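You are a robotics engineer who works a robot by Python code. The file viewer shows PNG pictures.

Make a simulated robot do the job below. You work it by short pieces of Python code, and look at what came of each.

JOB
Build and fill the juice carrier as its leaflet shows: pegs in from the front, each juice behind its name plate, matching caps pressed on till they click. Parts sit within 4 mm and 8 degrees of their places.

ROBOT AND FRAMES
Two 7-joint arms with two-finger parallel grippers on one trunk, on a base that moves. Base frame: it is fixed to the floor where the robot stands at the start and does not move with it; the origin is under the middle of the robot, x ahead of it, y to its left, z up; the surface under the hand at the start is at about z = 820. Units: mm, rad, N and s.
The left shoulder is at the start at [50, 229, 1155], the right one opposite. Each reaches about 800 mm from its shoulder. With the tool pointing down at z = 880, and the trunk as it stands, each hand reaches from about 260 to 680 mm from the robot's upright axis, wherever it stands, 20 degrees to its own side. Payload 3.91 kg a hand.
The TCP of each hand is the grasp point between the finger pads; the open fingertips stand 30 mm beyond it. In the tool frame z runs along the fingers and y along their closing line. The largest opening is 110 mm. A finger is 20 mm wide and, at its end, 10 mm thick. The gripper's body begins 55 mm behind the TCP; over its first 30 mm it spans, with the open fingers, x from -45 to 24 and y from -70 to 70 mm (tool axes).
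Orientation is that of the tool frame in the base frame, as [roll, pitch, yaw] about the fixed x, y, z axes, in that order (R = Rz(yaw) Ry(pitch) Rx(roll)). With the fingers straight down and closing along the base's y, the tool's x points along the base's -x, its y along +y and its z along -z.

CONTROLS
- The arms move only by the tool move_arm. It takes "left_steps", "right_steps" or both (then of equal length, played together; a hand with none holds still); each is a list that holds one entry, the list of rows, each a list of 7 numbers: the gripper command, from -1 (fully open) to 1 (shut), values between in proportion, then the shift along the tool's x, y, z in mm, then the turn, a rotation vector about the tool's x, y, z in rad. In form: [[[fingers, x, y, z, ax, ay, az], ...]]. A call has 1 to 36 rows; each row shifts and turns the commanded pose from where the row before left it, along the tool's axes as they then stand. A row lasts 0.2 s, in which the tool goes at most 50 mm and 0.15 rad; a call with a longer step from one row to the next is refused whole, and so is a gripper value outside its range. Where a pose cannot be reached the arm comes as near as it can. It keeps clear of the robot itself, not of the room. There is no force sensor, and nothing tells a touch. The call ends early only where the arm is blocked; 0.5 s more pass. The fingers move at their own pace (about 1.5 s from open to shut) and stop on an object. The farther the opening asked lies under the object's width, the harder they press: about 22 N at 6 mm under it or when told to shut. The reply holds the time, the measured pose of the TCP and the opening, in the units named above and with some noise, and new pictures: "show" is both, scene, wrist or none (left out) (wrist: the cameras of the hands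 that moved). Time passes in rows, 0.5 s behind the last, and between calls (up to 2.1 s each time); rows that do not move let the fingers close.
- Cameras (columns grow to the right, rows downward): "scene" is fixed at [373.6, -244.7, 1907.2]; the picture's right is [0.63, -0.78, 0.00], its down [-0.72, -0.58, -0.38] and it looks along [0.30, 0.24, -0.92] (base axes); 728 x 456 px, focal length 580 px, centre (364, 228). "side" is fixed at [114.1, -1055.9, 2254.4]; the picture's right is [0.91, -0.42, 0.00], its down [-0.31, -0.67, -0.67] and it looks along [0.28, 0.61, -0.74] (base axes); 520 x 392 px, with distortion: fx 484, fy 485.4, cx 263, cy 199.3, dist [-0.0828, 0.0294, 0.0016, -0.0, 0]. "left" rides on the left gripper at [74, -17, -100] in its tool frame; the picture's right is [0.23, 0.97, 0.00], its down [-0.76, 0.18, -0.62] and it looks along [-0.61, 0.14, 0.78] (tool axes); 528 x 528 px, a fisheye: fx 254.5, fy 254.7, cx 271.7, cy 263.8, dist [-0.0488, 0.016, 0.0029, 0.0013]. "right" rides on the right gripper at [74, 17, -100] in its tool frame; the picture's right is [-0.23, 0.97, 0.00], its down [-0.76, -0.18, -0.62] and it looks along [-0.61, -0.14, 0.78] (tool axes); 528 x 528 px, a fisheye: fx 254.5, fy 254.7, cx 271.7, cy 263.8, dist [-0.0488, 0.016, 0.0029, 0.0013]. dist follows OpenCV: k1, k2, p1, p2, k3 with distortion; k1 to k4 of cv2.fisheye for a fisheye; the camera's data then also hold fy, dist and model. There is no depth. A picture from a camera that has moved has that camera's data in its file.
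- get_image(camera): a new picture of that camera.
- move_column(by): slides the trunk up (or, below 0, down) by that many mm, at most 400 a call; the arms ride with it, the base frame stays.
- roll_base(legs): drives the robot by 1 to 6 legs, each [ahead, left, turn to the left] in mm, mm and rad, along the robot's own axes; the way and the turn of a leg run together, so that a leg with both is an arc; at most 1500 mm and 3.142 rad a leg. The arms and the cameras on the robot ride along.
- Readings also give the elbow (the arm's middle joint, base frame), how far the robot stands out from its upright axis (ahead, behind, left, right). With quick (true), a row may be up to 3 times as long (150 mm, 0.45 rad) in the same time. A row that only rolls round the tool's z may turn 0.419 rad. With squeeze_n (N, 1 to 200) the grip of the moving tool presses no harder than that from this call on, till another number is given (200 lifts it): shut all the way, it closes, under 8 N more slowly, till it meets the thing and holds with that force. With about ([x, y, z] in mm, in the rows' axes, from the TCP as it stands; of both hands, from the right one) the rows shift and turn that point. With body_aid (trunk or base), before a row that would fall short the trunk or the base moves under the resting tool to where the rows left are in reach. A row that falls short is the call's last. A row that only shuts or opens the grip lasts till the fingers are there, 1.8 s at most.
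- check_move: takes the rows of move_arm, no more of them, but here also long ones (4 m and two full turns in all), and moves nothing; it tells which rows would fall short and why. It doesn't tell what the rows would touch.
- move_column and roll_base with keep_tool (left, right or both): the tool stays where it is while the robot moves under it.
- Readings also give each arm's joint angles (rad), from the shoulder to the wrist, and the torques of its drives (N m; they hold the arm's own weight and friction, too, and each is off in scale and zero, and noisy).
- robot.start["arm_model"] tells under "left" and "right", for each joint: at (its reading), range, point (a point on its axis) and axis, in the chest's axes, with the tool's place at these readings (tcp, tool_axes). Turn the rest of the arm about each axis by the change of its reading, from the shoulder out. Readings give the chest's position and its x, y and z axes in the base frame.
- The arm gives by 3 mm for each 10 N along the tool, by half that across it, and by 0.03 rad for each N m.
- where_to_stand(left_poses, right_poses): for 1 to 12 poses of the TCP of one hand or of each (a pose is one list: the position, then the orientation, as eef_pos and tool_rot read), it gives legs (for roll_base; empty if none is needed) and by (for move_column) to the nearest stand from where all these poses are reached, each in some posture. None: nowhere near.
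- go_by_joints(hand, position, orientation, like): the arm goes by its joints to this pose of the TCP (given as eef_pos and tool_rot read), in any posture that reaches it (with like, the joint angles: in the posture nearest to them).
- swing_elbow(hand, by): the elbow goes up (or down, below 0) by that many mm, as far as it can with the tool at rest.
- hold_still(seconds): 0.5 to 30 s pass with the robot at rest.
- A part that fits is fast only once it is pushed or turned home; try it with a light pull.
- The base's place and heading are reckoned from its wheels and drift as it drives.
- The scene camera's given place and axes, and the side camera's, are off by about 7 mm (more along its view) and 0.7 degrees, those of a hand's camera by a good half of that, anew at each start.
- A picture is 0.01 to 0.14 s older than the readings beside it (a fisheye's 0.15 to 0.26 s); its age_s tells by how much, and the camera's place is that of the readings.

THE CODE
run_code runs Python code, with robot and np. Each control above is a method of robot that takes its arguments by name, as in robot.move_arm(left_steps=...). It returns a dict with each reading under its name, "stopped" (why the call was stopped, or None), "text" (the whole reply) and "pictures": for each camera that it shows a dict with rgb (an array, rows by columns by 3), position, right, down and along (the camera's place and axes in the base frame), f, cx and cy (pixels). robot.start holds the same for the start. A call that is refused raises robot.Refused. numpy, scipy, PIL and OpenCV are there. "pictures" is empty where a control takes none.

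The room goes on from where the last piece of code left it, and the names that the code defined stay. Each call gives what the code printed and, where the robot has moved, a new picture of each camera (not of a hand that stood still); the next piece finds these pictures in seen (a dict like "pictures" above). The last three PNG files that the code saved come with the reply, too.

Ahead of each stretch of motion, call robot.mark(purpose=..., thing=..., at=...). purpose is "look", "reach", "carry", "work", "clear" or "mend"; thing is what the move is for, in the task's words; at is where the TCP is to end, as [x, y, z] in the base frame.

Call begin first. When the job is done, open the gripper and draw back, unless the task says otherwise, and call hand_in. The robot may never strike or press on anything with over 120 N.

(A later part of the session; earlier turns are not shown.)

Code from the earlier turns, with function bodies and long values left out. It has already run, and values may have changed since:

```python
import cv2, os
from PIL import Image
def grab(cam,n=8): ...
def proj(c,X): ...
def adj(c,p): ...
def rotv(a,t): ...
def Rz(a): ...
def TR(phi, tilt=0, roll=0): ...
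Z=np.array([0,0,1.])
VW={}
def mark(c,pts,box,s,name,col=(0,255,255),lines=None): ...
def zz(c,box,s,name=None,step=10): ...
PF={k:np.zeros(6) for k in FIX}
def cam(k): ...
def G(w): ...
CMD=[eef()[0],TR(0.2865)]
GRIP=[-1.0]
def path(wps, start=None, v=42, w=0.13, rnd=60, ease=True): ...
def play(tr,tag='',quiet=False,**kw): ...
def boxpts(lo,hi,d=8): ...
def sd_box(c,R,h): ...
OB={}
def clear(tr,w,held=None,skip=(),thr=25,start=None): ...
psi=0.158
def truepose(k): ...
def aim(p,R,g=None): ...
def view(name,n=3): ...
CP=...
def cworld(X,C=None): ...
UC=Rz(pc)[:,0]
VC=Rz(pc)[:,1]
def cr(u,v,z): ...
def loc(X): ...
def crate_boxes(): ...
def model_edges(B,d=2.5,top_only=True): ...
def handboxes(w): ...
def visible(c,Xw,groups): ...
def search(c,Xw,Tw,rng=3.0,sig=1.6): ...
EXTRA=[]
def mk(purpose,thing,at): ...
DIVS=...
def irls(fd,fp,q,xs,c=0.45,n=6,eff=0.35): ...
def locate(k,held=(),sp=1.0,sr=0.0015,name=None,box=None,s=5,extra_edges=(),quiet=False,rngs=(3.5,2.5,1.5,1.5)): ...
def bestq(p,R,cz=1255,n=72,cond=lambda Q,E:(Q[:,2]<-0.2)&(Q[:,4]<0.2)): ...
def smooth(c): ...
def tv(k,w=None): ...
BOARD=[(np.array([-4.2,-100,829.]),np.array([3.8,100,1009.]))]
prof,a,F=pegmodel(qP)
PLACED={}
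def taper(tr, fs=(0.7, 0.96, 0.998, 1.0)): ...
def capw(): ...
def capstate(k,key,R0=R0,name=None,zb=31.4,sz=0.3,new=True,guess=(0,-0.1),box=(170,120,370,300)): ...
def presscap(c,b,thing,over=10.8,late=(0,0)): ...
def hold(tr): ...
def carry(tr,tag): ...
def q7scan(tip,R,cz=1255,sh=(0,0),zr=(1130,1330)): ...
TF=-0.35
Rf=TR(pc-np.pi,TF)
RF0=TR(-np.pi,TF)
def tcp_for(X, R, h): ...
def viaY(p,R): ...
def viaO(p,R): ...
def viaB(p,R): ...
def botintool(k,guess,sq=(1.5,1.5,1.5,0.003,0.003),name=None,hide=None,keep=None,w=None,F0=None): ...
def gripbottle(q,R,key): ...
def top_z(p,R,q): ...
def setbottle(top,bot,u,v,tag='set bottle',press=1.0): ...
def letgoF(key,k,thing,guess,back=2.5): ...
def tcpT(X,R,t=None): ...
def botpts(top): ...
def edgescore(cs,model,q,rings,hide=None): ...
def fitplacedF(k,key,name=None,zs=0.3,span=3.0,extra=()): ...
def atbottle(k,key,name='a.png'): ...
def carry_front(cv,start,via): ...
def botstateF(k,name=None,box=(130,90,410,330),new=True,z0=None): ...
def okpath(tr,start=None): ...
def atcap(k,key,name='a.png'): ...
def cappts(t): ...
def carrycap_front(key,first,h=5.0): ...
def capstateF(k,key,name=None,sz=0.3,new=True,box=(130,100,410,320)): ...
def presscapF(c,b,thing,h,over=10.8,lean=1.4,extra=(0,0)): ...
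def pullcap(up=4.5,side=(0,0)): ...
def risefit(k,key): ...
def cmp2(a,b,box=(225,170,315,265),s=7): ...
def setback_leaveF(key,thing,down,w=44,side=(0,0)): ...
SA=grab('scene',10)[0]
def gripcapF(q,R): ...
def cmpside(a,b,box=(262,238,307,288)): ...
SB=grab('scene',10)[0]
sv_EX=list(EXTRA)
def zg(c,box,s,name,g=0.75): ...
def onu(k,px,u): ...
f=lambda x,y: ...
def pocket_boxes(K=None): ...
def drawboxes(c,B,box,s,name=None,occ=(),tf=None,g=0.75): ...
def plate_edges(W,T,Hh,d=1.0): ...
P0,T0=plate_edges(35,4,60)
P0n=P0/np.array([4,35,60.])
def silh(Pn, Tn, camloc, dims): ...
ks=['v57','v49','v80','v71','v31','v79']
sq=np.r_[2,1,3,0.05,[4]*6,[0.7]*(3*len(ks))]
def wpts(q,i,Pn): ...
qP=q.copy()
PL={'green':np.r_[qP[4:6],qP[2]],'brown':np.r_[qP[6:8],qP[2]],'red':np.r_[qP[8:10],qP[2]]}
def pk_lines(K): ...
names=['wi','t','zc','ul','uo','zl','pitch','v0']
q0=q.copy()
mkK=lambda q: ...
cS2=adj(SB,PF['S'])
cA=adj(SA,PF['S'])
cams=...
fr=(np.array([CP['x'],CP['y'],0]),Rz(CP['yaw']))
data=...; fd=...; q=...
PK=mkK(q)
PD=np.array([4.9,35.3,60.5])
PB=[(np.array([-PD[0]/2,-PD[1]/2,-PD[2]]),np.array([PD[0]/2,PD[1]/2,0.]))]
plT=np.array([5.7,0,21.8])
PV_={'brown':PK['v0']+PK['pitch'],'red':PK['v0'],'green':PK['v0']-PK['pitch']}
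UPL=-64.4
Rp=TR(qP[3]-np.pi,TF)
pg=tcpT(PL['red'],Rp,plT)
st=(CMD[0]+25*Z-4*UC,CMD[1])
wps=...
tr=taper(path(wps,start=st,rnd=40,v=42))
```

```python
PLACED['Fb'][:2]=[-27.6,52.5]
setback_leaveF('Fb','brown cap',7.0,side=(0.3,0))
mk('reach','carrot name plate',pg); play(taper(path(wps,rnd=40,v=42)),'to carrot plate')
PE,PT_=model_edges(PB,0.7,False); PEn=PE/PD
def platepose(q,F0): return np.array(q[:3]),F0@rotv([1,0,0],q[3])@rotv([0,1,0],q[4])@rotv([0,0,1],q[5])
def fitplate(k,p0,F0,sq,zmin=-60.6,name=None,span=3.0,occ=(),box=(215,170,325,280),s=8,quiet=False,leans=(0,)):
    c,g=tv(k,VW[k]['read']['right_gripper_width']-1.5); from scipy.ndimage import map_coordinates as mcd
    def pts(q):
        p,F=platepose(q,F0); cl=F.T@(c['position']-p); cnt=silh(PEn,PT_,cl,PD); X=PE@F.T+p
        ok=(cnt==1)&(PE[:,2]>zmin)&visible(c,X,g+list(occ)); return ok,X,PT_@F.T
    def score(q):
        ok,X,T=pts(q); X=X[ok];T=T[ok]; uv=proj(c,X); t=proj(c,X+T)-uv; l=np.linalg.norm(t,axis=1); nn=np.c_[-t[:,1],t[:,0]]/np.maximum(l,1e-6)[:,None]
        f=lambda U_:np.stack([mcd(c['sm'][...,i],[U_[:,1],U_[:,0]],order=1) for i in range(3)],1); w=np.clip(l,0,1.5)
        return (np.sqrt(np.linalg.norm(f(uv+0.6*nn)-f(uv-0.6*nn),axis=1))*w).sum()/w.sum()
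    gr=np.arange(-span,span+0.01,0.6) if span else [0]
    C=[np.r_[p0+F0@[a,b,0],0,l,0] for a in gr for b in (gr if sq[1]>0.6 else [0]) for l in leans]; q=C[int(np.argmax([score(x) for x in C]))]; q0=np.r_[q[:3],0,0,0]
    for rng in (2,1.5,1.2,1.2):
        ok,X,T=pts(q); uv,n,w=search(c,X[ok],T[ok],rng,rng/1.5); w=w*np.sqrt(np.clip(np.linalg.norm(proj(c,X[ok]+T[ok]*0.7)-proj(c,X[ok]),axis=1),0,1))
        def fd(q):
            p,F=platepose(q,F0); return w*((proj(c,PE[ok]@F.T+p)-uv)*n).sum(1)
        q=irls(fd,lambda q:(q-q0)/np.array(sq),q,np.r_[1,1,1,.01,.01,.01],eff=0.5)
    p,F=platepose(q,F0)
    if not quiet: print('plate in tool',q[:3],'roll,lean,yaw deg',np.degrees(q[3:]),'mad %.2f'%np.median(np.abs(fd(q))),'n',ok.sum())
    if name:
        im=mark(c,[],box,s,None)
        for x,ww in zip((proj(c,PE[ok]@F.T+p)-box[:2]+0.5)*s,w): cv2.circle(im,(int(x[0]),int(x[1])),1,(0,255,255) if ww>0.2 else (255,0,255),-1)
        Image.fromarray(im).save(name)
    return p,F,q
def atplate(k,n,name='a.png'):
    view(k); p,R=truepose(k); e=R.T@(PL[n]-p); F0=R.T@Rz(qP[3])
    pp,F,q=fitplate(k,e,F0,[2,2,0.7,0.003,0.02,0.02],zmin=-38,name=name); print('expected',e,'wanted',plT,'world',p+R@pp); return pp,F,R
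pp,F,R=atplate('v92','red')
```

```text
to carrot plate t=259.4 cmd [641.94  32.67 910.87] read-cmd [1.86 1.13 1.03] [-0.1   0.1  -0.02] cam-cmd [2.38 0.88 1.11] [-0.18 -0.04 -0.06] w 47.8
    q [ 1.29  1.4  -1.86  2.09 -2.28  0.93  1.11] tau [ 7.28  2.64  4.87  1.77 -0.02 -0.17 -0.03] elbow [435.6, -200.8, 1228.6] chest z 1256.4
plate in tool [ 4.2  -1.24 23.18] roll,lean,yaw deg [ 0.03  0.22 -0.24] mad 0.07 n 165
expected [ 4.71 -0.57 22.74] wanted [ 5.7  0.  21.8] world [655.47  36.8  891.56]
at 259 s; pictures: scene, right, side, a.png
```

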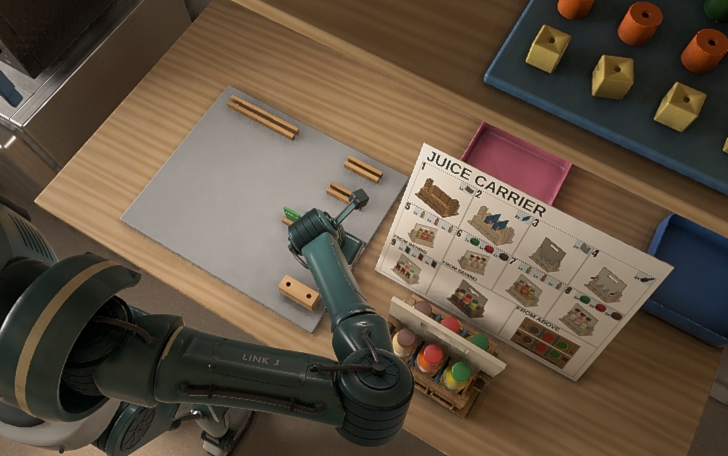

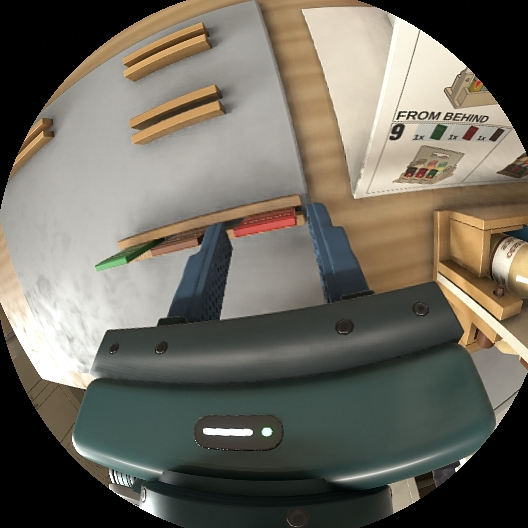

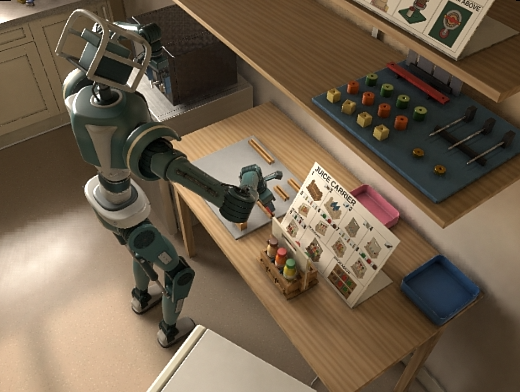

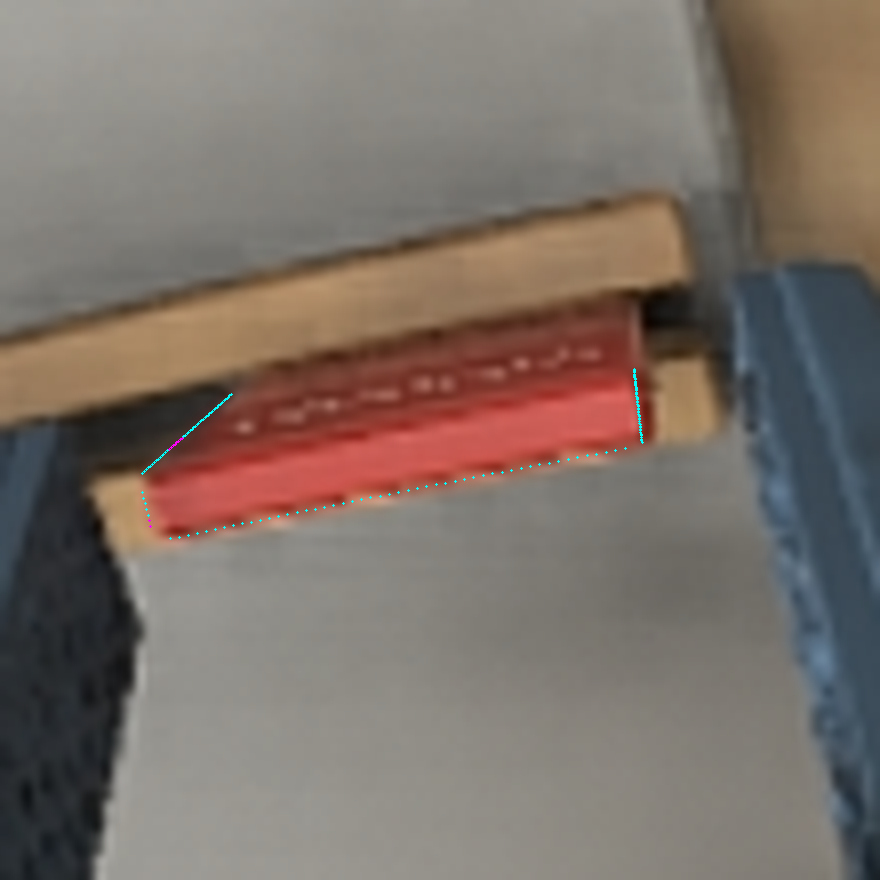

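```python
PD=np.array([4.9,36.0,60.5]); PB=[(np.array([-PD[0]/2,-PD[1]/2,-PD[2]]),np.array([PD[0]/2,PD[1]/2,0.]))]; PE,PT_=model_edges(PB,0.7,False); PEn=PE/PD
pp,F,q=fitplate('v92',pp,R.T@Rz(qP[3]),[2,2,0.3,0.003,0.02,0.02],zmin=-38,span=0.6)
def gripplate(pp,R,n):
    d=np.array(pp)-plT; mv=np.abs(d).max()>0.7; tgt=CMD[0]+R@d if mv else CMD[0]
    play(([(tgt,CMD[1],GRIP[0])] if mv else [])+[(tgt,CMD[1],1.0)],'grip plate'); OB.pop('pl_'+n)
gripplate(pp,R,'red')
view('v93'); p,R=truepose('v93'); pp,F,q=fitplate('v93',plT,RF0.T,[2,0.5,0.5,0.005,0.02,0.02],zmin=-38,name='a.png',span=2.4); print('world',p+R@pp)
```

```text
plate in tool [ 4.26 -0.36 23.08] roll,lean,yaw deg [-0.05 -0.22 -0.26] mad 0.11 n 166
grip plate t=260.1 cmd [640.98  32.88 909.18] read-cmd [2.72 1.92 2.32] [-0.19 -0.03 -0.06] cam-cmd [1.91 2.58 0.78] [-0.22 -0.07 -0.06] w 35.0
    q [ 1.28  1.39 -1.86  2.09 -2.29  0.93  1.11] tau [ 7.16  2.66  4.91  1.8   0.05 -0.06  0.04] elbow [439.7, -198.4, 1231.1] chest z 1256.4
plate in tool [ 5.99 -0.09 21.78] roll,lean,yaw deg [ 0.   -0.12 -0.22] mad 0.13 n 82
world [656.33  37.28 892.49]
at 260 s; pictures: scene, right, side, a.png
```

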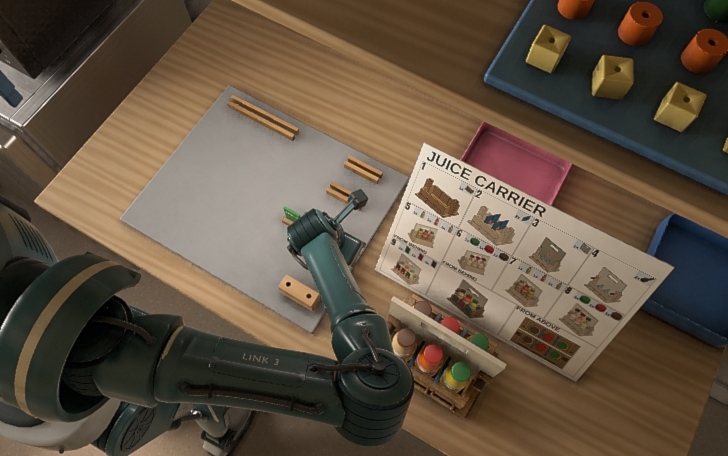

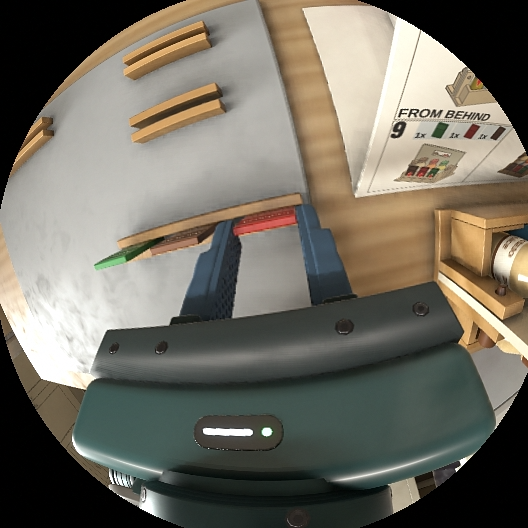

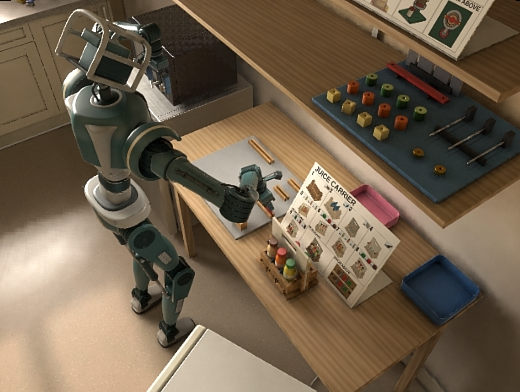

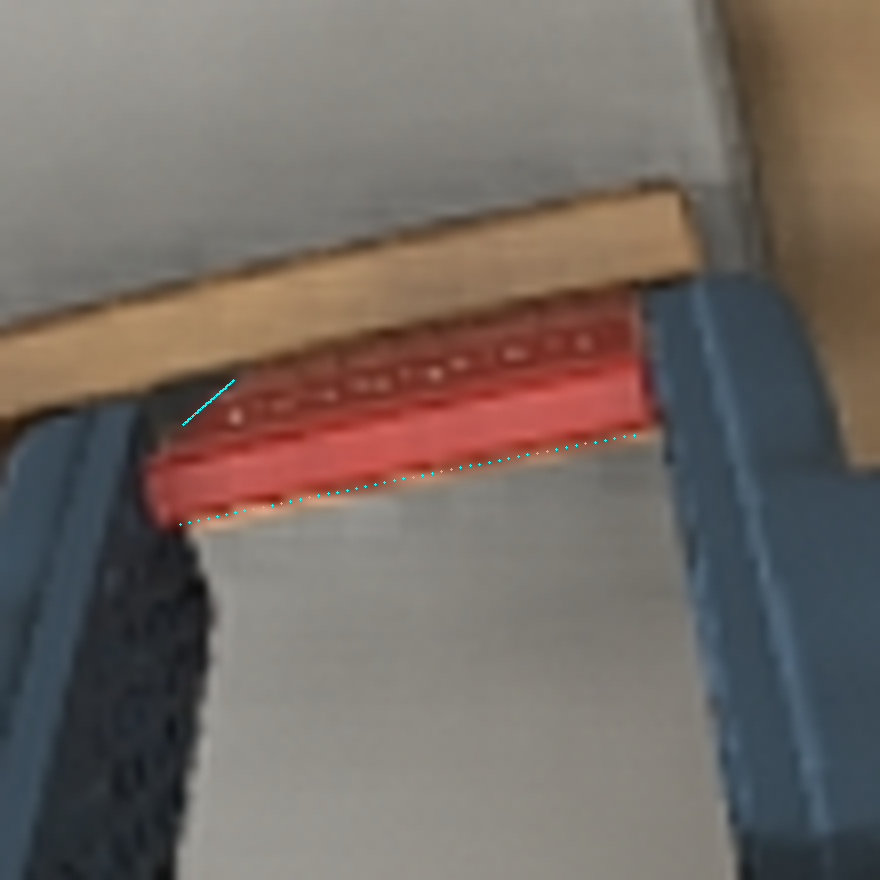

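```python
plH=np.array([pp[0],0,pp[2]]); heldPl=boxpts(PB[0][0],PB[0][1],5)@RF0+plH
def carryplate(n,first=None):
    Tp=lambda u,v,z,R=Rf:(tcpT(cr(u,v,z),R,plH),R); v=PV_[n]
    p1=CMD[0]+14*Z; tr0=[(CMD[0]+4*Z,CMD[1],1.0),(p1,CMD[1],1.0)]
    wps=[(CMD[0]+48*Z,CMD[1])]+(first or [])+[Tp(-45,175,962),Tp(-74,max(v+45,100) if n=='brown' else v+45,960),aim(*Tp(UPL-3,v,954)),aim(*Tp(UPL-0.8,v,944.5))]
    return tr0+taper(path(wps,start=(p1,CMD[1]),rnd=30,v=40))
BP=np.array([0.8,1.2,-2.2]); tr=carryplate('red'); clear(tr,35,held=heldPl,thr=20,skip=['plrail','table'])
def platestate(k,n,name=None,new=True,zmin=-60.6,sq=(2,0.4,0.4,0.004,0.02,0.01),box=(140,110,400,300),leans=(-0.03,-0.015,0,0.015,0.03)):
    if new: view(k)
    hb=[(P.min(0),P.max(0)) for P in [boxpts(PB[0][0]*[1,1,0]+[0,0,-z-10],PB[0][1]+[0,0,-z],5)@RF0+plH for z in range(0,51,10)]]
    p,R=locate(k,hb,extra_edges=DIVS+BOARD+pocket_boxes(),name='b.png' if name else None,box=box,s=5)
    fr=(R.T@(np.array([CP['x'],CP['y'],0])-p),R.T@Rz(CP['yaw']))
    pp,F,q=fitplate(k,plH,RF0.T,sq,zmin=zmin,name=name,span=1.2,occ=[(fr,crate_boxes(),0.3)],leans=leans)
    top=loc(p+R@pp); bot=loc(p+R@(pp-PD[2]*F[:,2])); Fw=Rz(CP['yaw']).T@R@F
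    print('top',top,'bottom',bot,'yaw deg %.2f'%np.degrees(np.arctan2(Fw[1,0],Fw[0,0])),'pocket',UPL,PV_[n]); return top,bot
if okpath(tr):
    mk('carry','carrot name plate',tcpT(cr(UPL,PV_['red'],889.2),Rf,plH)); carry(tr,'carry carrot plate')
    top,bot=platestate('v94','red',name='a.png')
```

```text
rows 16 near: {'fing/pl_brown': (13.5, 0), 'fing/Fb': (17.3, 9), 'held/Fb': (16.2, 9), 'held/divs': (10.7, 15), 'held/crate': (7.4, 15), 'held/Fo': (14.5, 14)}
check: every row is in reach
carry carrot plate t=263.4 cmd [ 530.3  -229.73  965.1 ] read-cmd [-0.1   1.73  2.2 ] [-0.12  0.27 -0.36] cam-cmd [0.34 2.09 0.27] [-0.16  0.23 -0.27] w 34.9
    q [ 1.26  2.2  -1.82  1.98 -1.57  0.69 -0.09] tau [-2.91  3.43  5.31  0.2   0.14 -0.3   0.04] elbow [206.7, -228.2, 1296.5] chest z 1253.1
locate v94 n 378 mad 0.27 corr [ 0.2  -1.38 -2.49] [0.01 0.03 0.02] tool in crate [-78.6   -0.56 964.22]
plate in tool [ 6.03  0.58 21.94] roll,lean,yaw deg [-0.1  -0.62  0.38] mad 0.10 n 166
top [-65.5   -1.23 945.61] bottom [-65.13  -1.44 885.12] yaw deg 0.10 pocket -64.4 -0.4
at 263 s; pictures: scene, right, side, b.png, a.png
```

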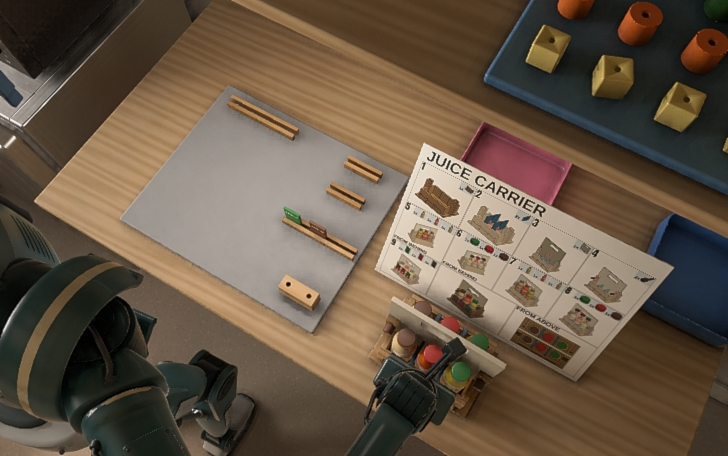

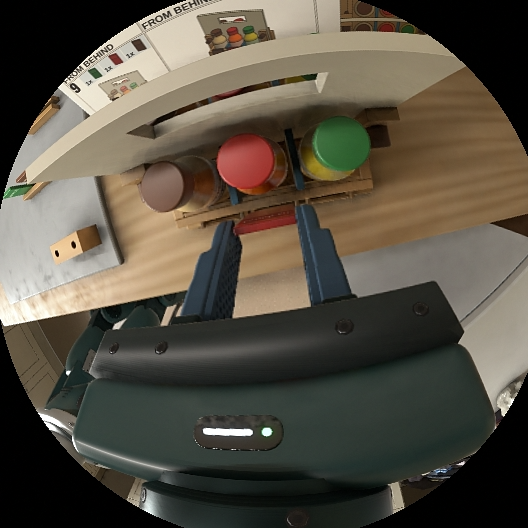

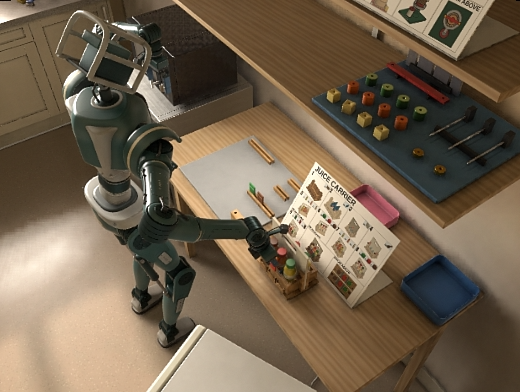

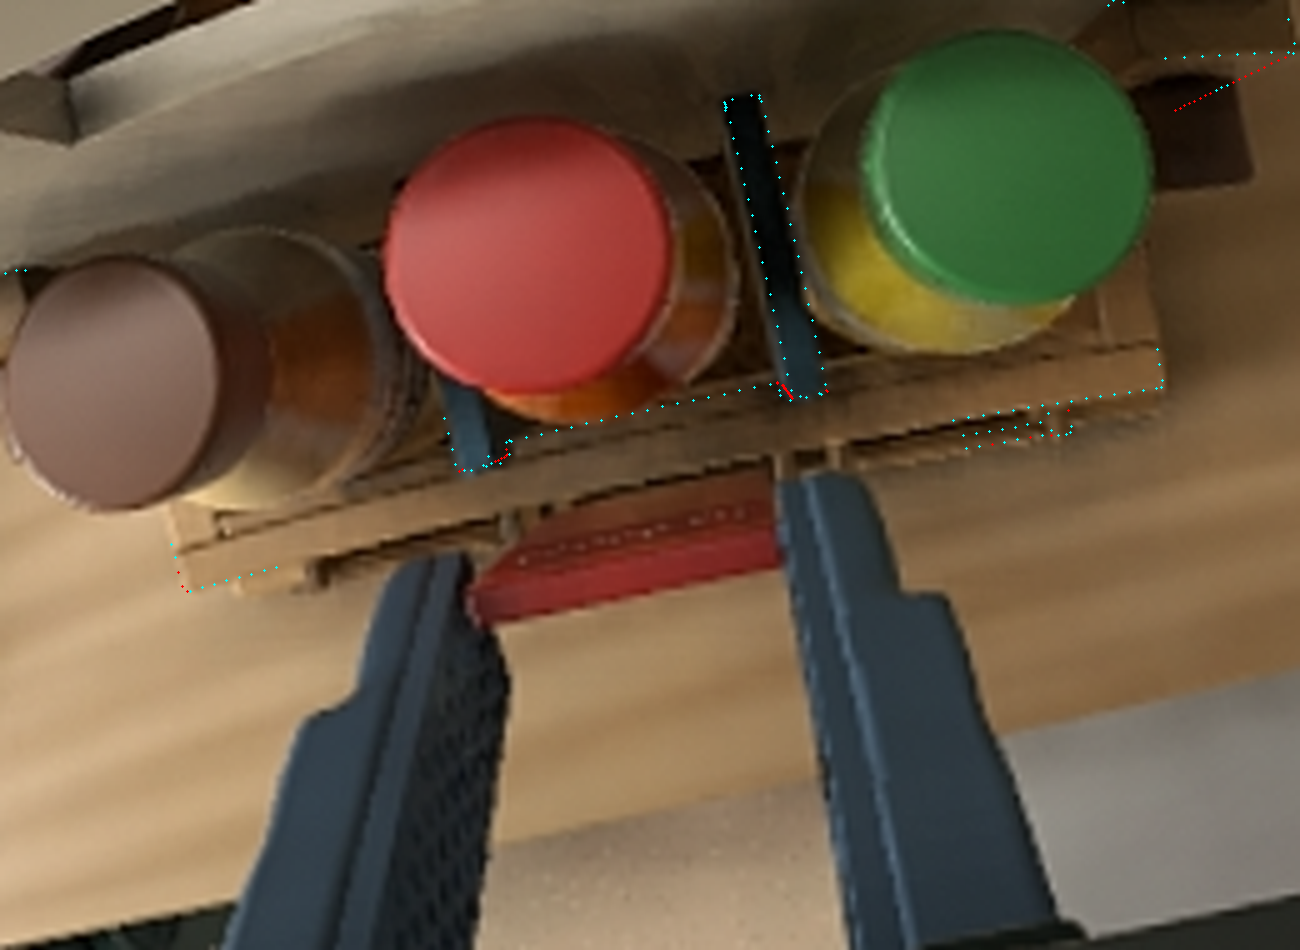

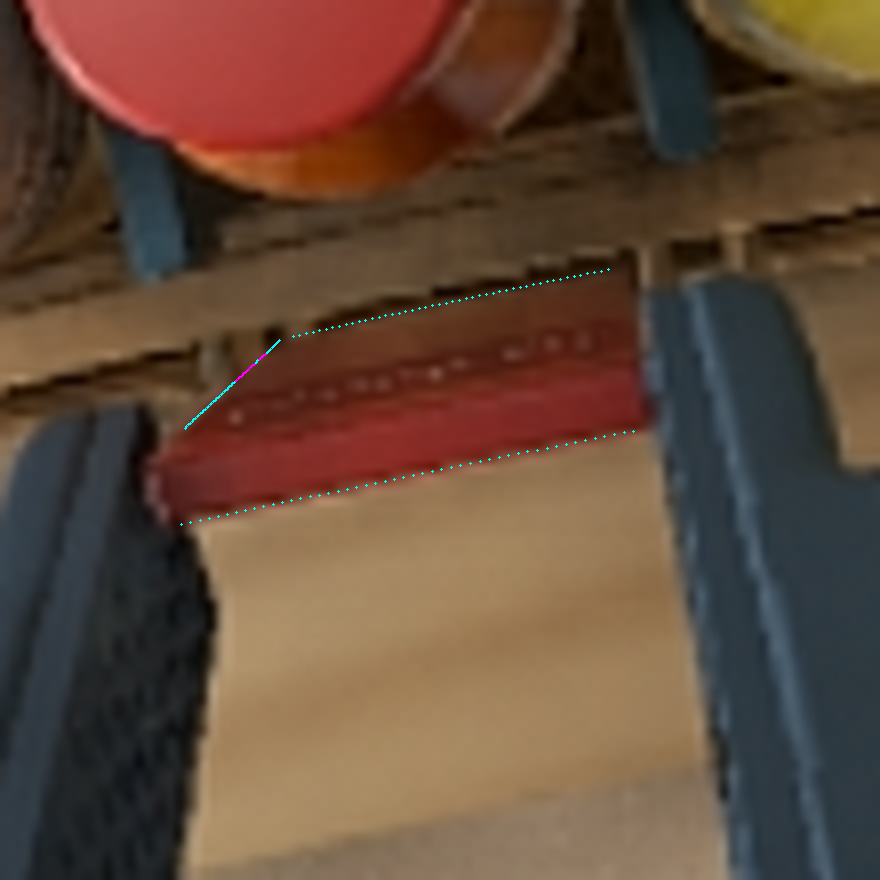

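```python
c=dict(cam('v94')); r8,_=grab('right',10); c['rgb']=r8['rgb']; c['f64']=r8['f64']; c.pop('sm',None)
box=(180,175,380,245)
a=drawboxes(c,pocket_boxes(),box,7.5,None,occ=crate_boxes(),g=0.7)
im=np.array(Image.fromarray(c['rgb']).crop(box).resize((1500,525),Image.LANCZOS)).astype(float); lo,hi=np.percentile(im,0.5),np.percentile(im,99.7); im=(255*np.clip((im-lo)/(hi-lo),0,1)**0.7).astype(np.uint8)
Image.fromarray(np.vstack([im,a])).save('a.png')
from scipy.ndimage import map_coordinates
import matplotlib
vs=np.arange(-85,85,0.25)
def prof(c,u,z): 
    uv=proj(c,cworld(np.c_[np.full(len(vs),u),vs,np.full(len(vs),z)])); return map_coordinates(c['f64'].mean(2),[uv[:,1],uv[:,0]],order=3)
pr=np.mean([prof(c,u,849.2) for u in (-65.2,-65.7,-66.2)],0)
for a_,b_ in [(-80,-66),(-40,-14),(14,40),(66,80)]:
    s=(vs>=a_)&(vs<=b_); print([(float(v),int(x)) for v,x in zip(vs[s][::3],pr[s][::3])])
```

```text
Traceback (most recent call last):
  File "code170", line 7, in <module>
    import matplotlib
ModuleNotFoundError: No module named 'matplotlib'
at 263 s; pictures: a.png
```

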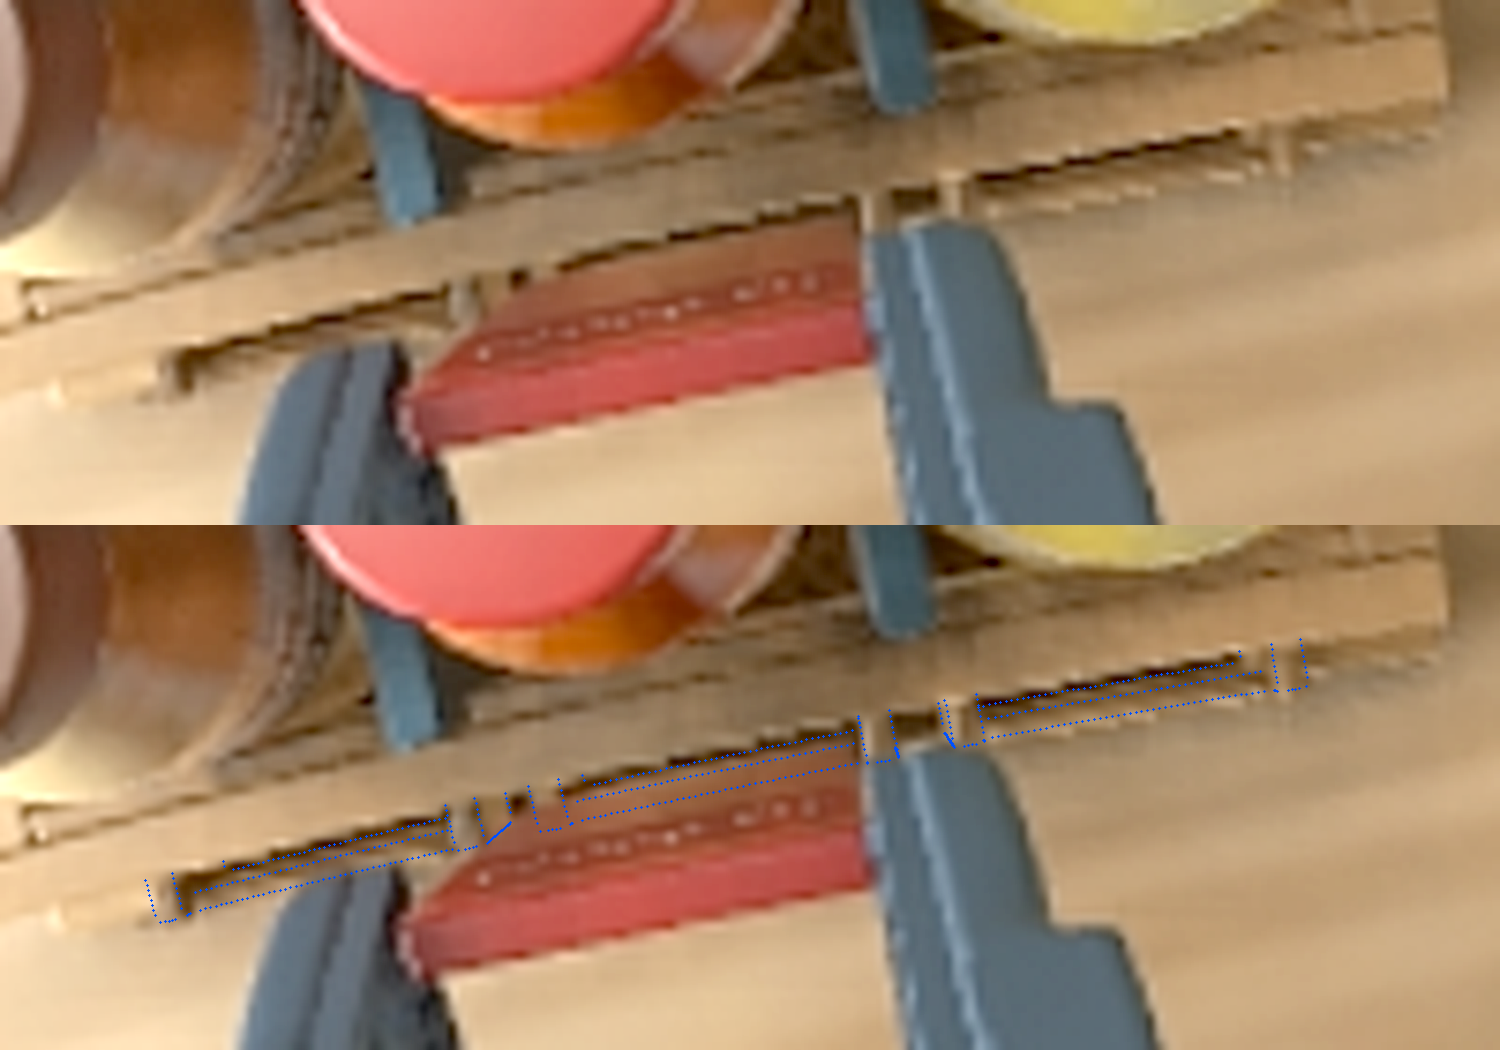

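```python
def plateposes(top,bot,steps,v):
    # steps: (z of the plate's foot, u of its top, extra lean); poses relative to the commanded pose now
    p0,R0_=CMD; X0=p0+R0_@plH; out=[]
    for zb,ut,le in steps:
        R=rotv(VC,-le)@R0_; X=X0+(ut-top[0])*UC+(v-0.5*(top[1]+bot[1]))*VC+(zb-bot[2])*Z; out.append((X-R@plH,R,1.0))
    return out
top[1]+=0.6; bot[1]+=0.6
t=plateposes(top,bot,[(876,-65.4,0),(865,-65.3,0.016),(856,-65.3,0.028),(853.5,-65.3,0.03),(853.1,-65.3,0.03),(853,-65.3,0.03)],-0.6)
print('foot shift',(t[-1][1]@RF0.T@[0,0,-60.5]-CMD[1]@RF0.T@[0,0,-60.5])@UC)
carry(t,'plate down')
top,bot=platestate('v95','red',name='a.png',zmin=-40,leans=(0,0.015,0.03))
```

```text
foot shift 1.8147277622509836
plate down t=264.7 cmd [ 529.94 -229.64  932.58] read-cmd [-0.34  2.44  1.42] [ 0.12  0.19 -0.28] cam-cmd [0.12 2.5  0.78] [ 0.03  0.2  -0.26] w 34.9
    q [ 1.27  2.15 -1.94  1.94 -1.6   0.56 -0.08] tau [-1.93  2.59  5.53 -0.03  0.21 -0.54  0.02] elbow [220.4, -234.6, 1288.4] chest z 1253.1
locate v95 n 222 mad 0.36 corr [ 0.16 -1.59 -3.48] [-0.06 -0.05  0.17] tool in crate [-79.47  -0.57 930.44]
plate in tool [ 6.17 -0.13 21.73] roll,lean,yaw deg [ 0.03 -0.94  0.23] mad 0.08 n 76
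top [-65.72  -0.46 912.51] bottom [-63.08  -0.38 852.07] yaw deg 0.12 pocket -64.4 -0.4
at 265 s; pictures: scene, right, side, b.png, a.png
```

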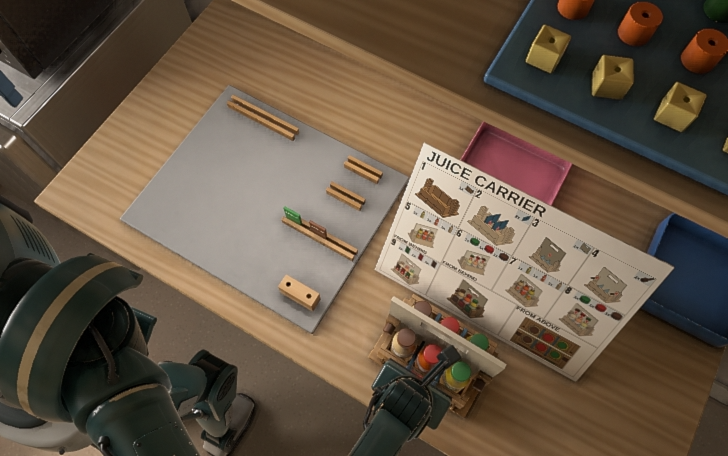

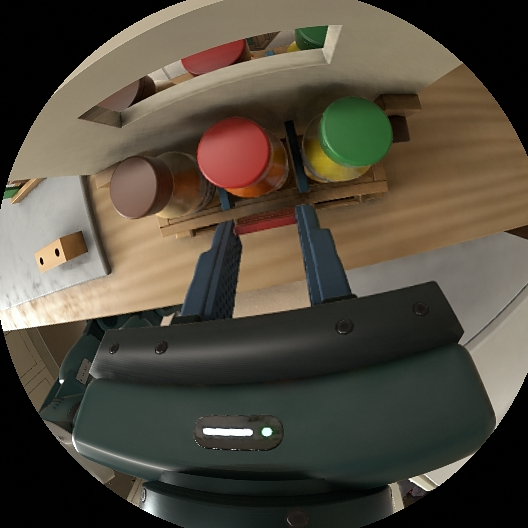

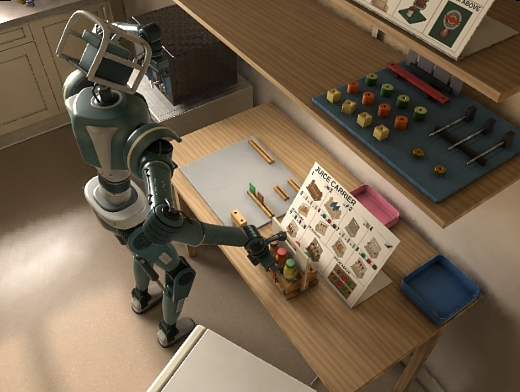

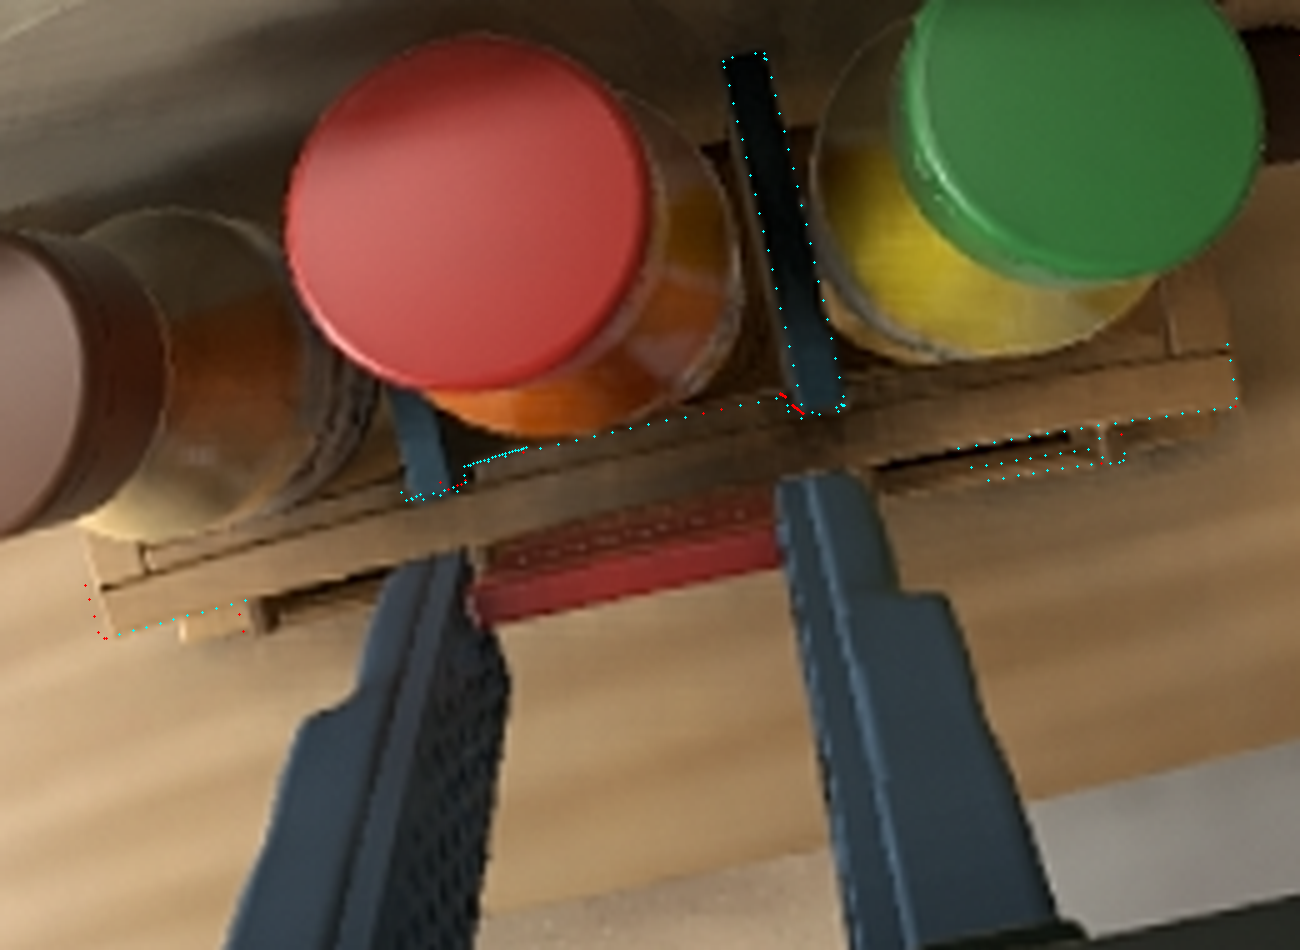

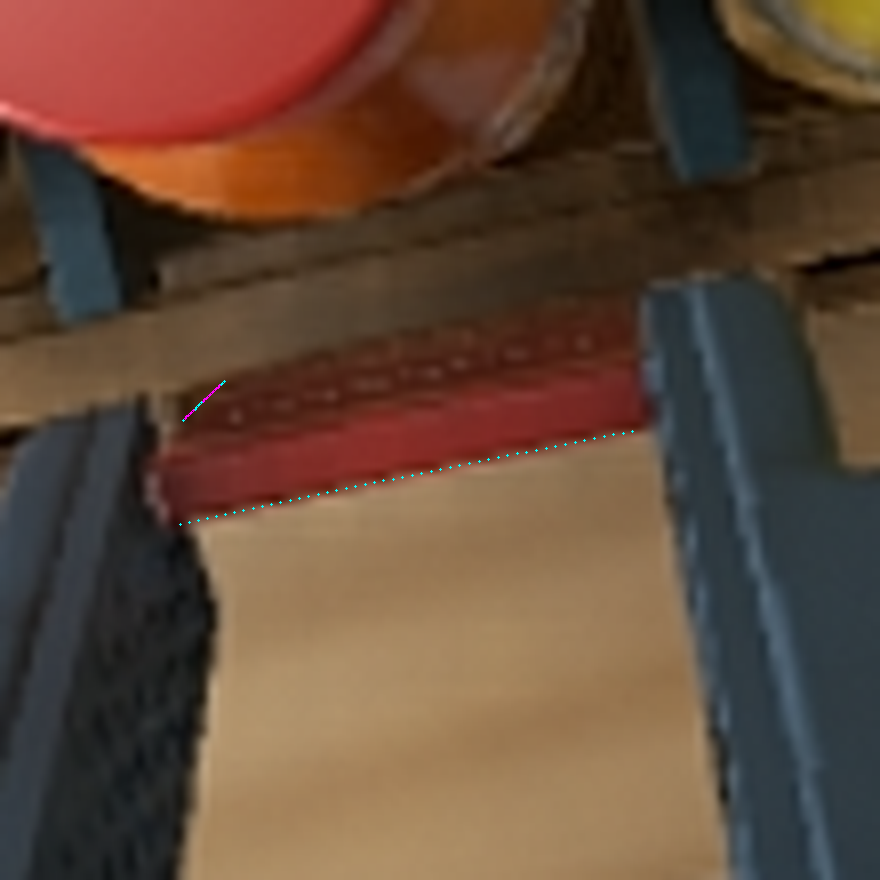

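```python
bot[2]=852.8; top[1]=bot[1]=-0.55
t=plateposes(top,bot,[(849,-65.6,0),(845,-65.5,0),(841.5,-65.4,-0.002),(841,-65.4,-0.002),(841,-65.4,-0.002)],-0.5)
carry(t,'plate in')
top,bot=platestate('v96','red',name='a.png',zmin=-20,leans=(0,),sq=(2,0.2,1.0,0.002,0.005,0.01))
```

```text
plate in t=265.8 cmd [ 530.29 -229.54  920.81] read-cmd [-0.19  2.24  1.29] [-0.1   0.16 -0.31] cam-cmd [-0.18  2.07  0.05] [-0.16  0.16 -0.23] w 34.9
    q [ 1.3   2.12 -2.    1.91 -1.64  0.53 -0.06] tau [-1.53  1.57  5.39  0.76  0.39 -0.88  0.01] elbow [223.5, -232.4, 1284.1] chest z 1253.6
locate v96 n 185 mad 0.38 corr [-0.02 -0.69 -2.08] [ 0.02 -0.06 -0.03] tool in crate [-79.13   0.48 919.44]
plate in tool [ 6.13  0.   21.8 ] roll,lean,yaw deg [ 0.  -0.   0.3] mad 0.11 n 56
top [-65.42   0.38 901.43] bottom [-63.81   0.28 840.95] yaw deg 0.00 pocket -64.4 -0.4
at 266 s; pictures: scene, right, side, b.png, a.png
```

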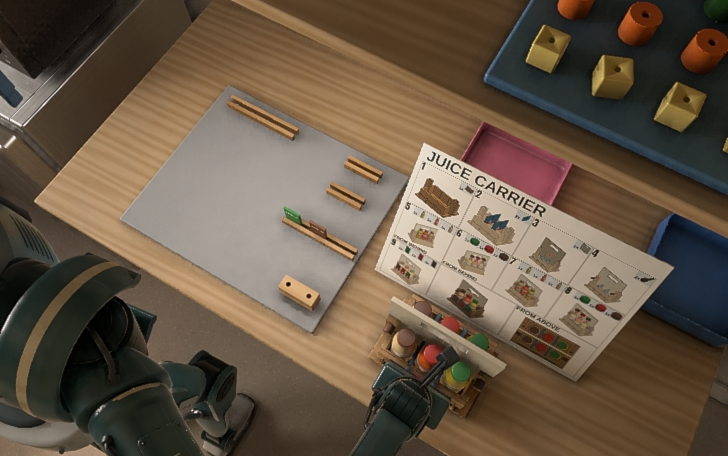

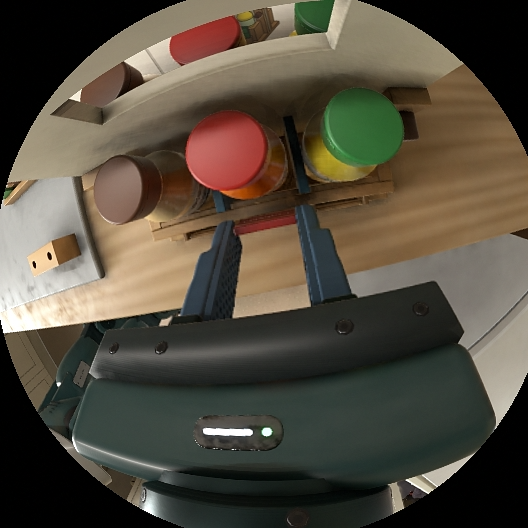

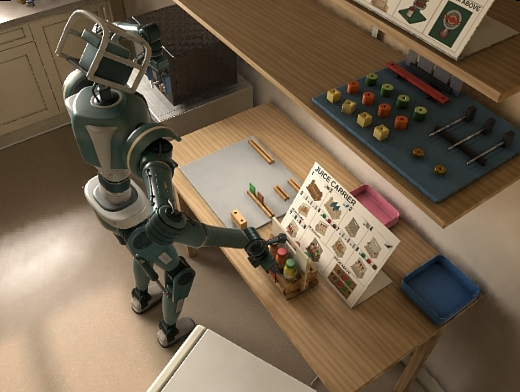

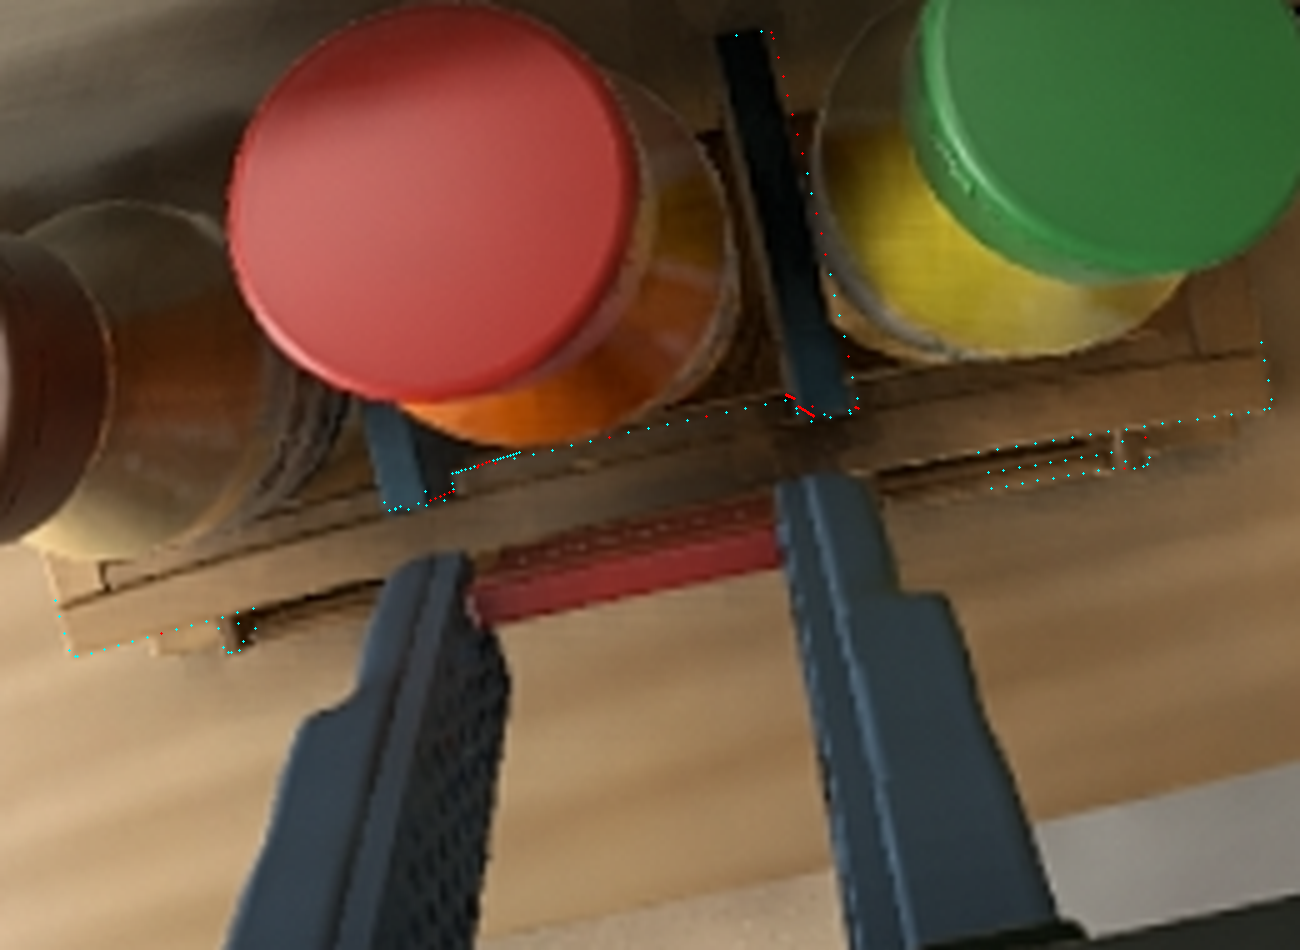

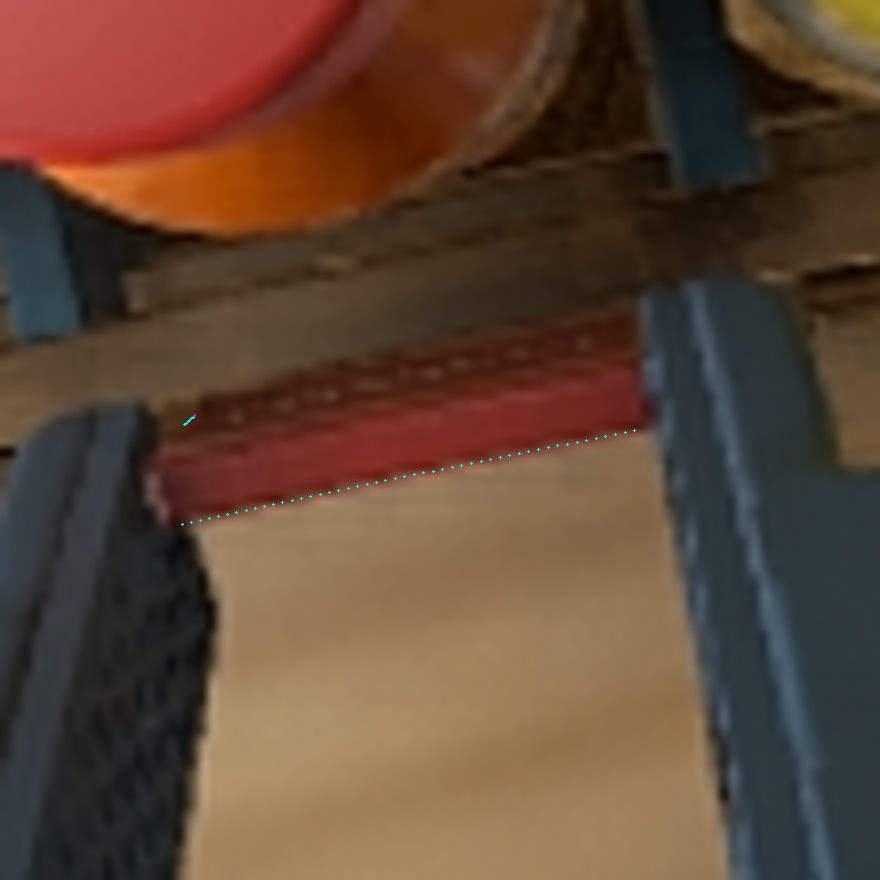

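```python
top[1]=bot[1]=-0.2
mk('work','carrot name plate',tcpT(cr(UPL,PV_['red'],889.2),Rf,plH))
t=plateposes(top,bot,[(836,-65.0,-0.01),(831,-64.7,-0.018),(827.5,-64.4,-0.022),(826.5,-64.3,-0.022),(826.5,-64.3,-0.022)],-0.4)
carry(t,'plate home')
top,bot=platestate('v97','red',name='a.png',zmin=-8,leans=(0,),sq=(2,0.2,1.0,0.002,0.005,0.01))
zz(grab('side',8)[0],(245,240,320,310),11,'c.png')
```

```text
plate home t=266.9 cmd [ 531.82 -229.56  906.65] read-cmd [0.38 3.26 4.25] [-0.28 -0.15 -0.1 ] cam-cmd [0.49 2.33 4.65] [-0.34 -0.25 -0.14] w 34.9
    q [ 1.3   2.08 -2.02  1.89 -1.65  0.51 -0.04] tau [-2.25  1.28  2.83  0.19  0.35 -0.36 -0.02] elbow [236.0, -234.9, 1283.6] chest z 1254.8
locate v97 n 160 mad 0.42 corr [-0.3  -1.23 -3.15] [-0.   -0.02  0.01] tool in crate [-77.39  -0.34 908.  ]
plate in tool [ 6.12 -0.   21.79] roll,lean,yaw deg [0.   0.   0.27] mad 0.10 n 49
top [-64.    -0.48 889.75] bottom [-63.45  -0.83 829.25] yaw deg 0.16 pocket -64.4 -0.4
at 267 s; pictures: scene, right, side, b.png, a.png, c.png
```

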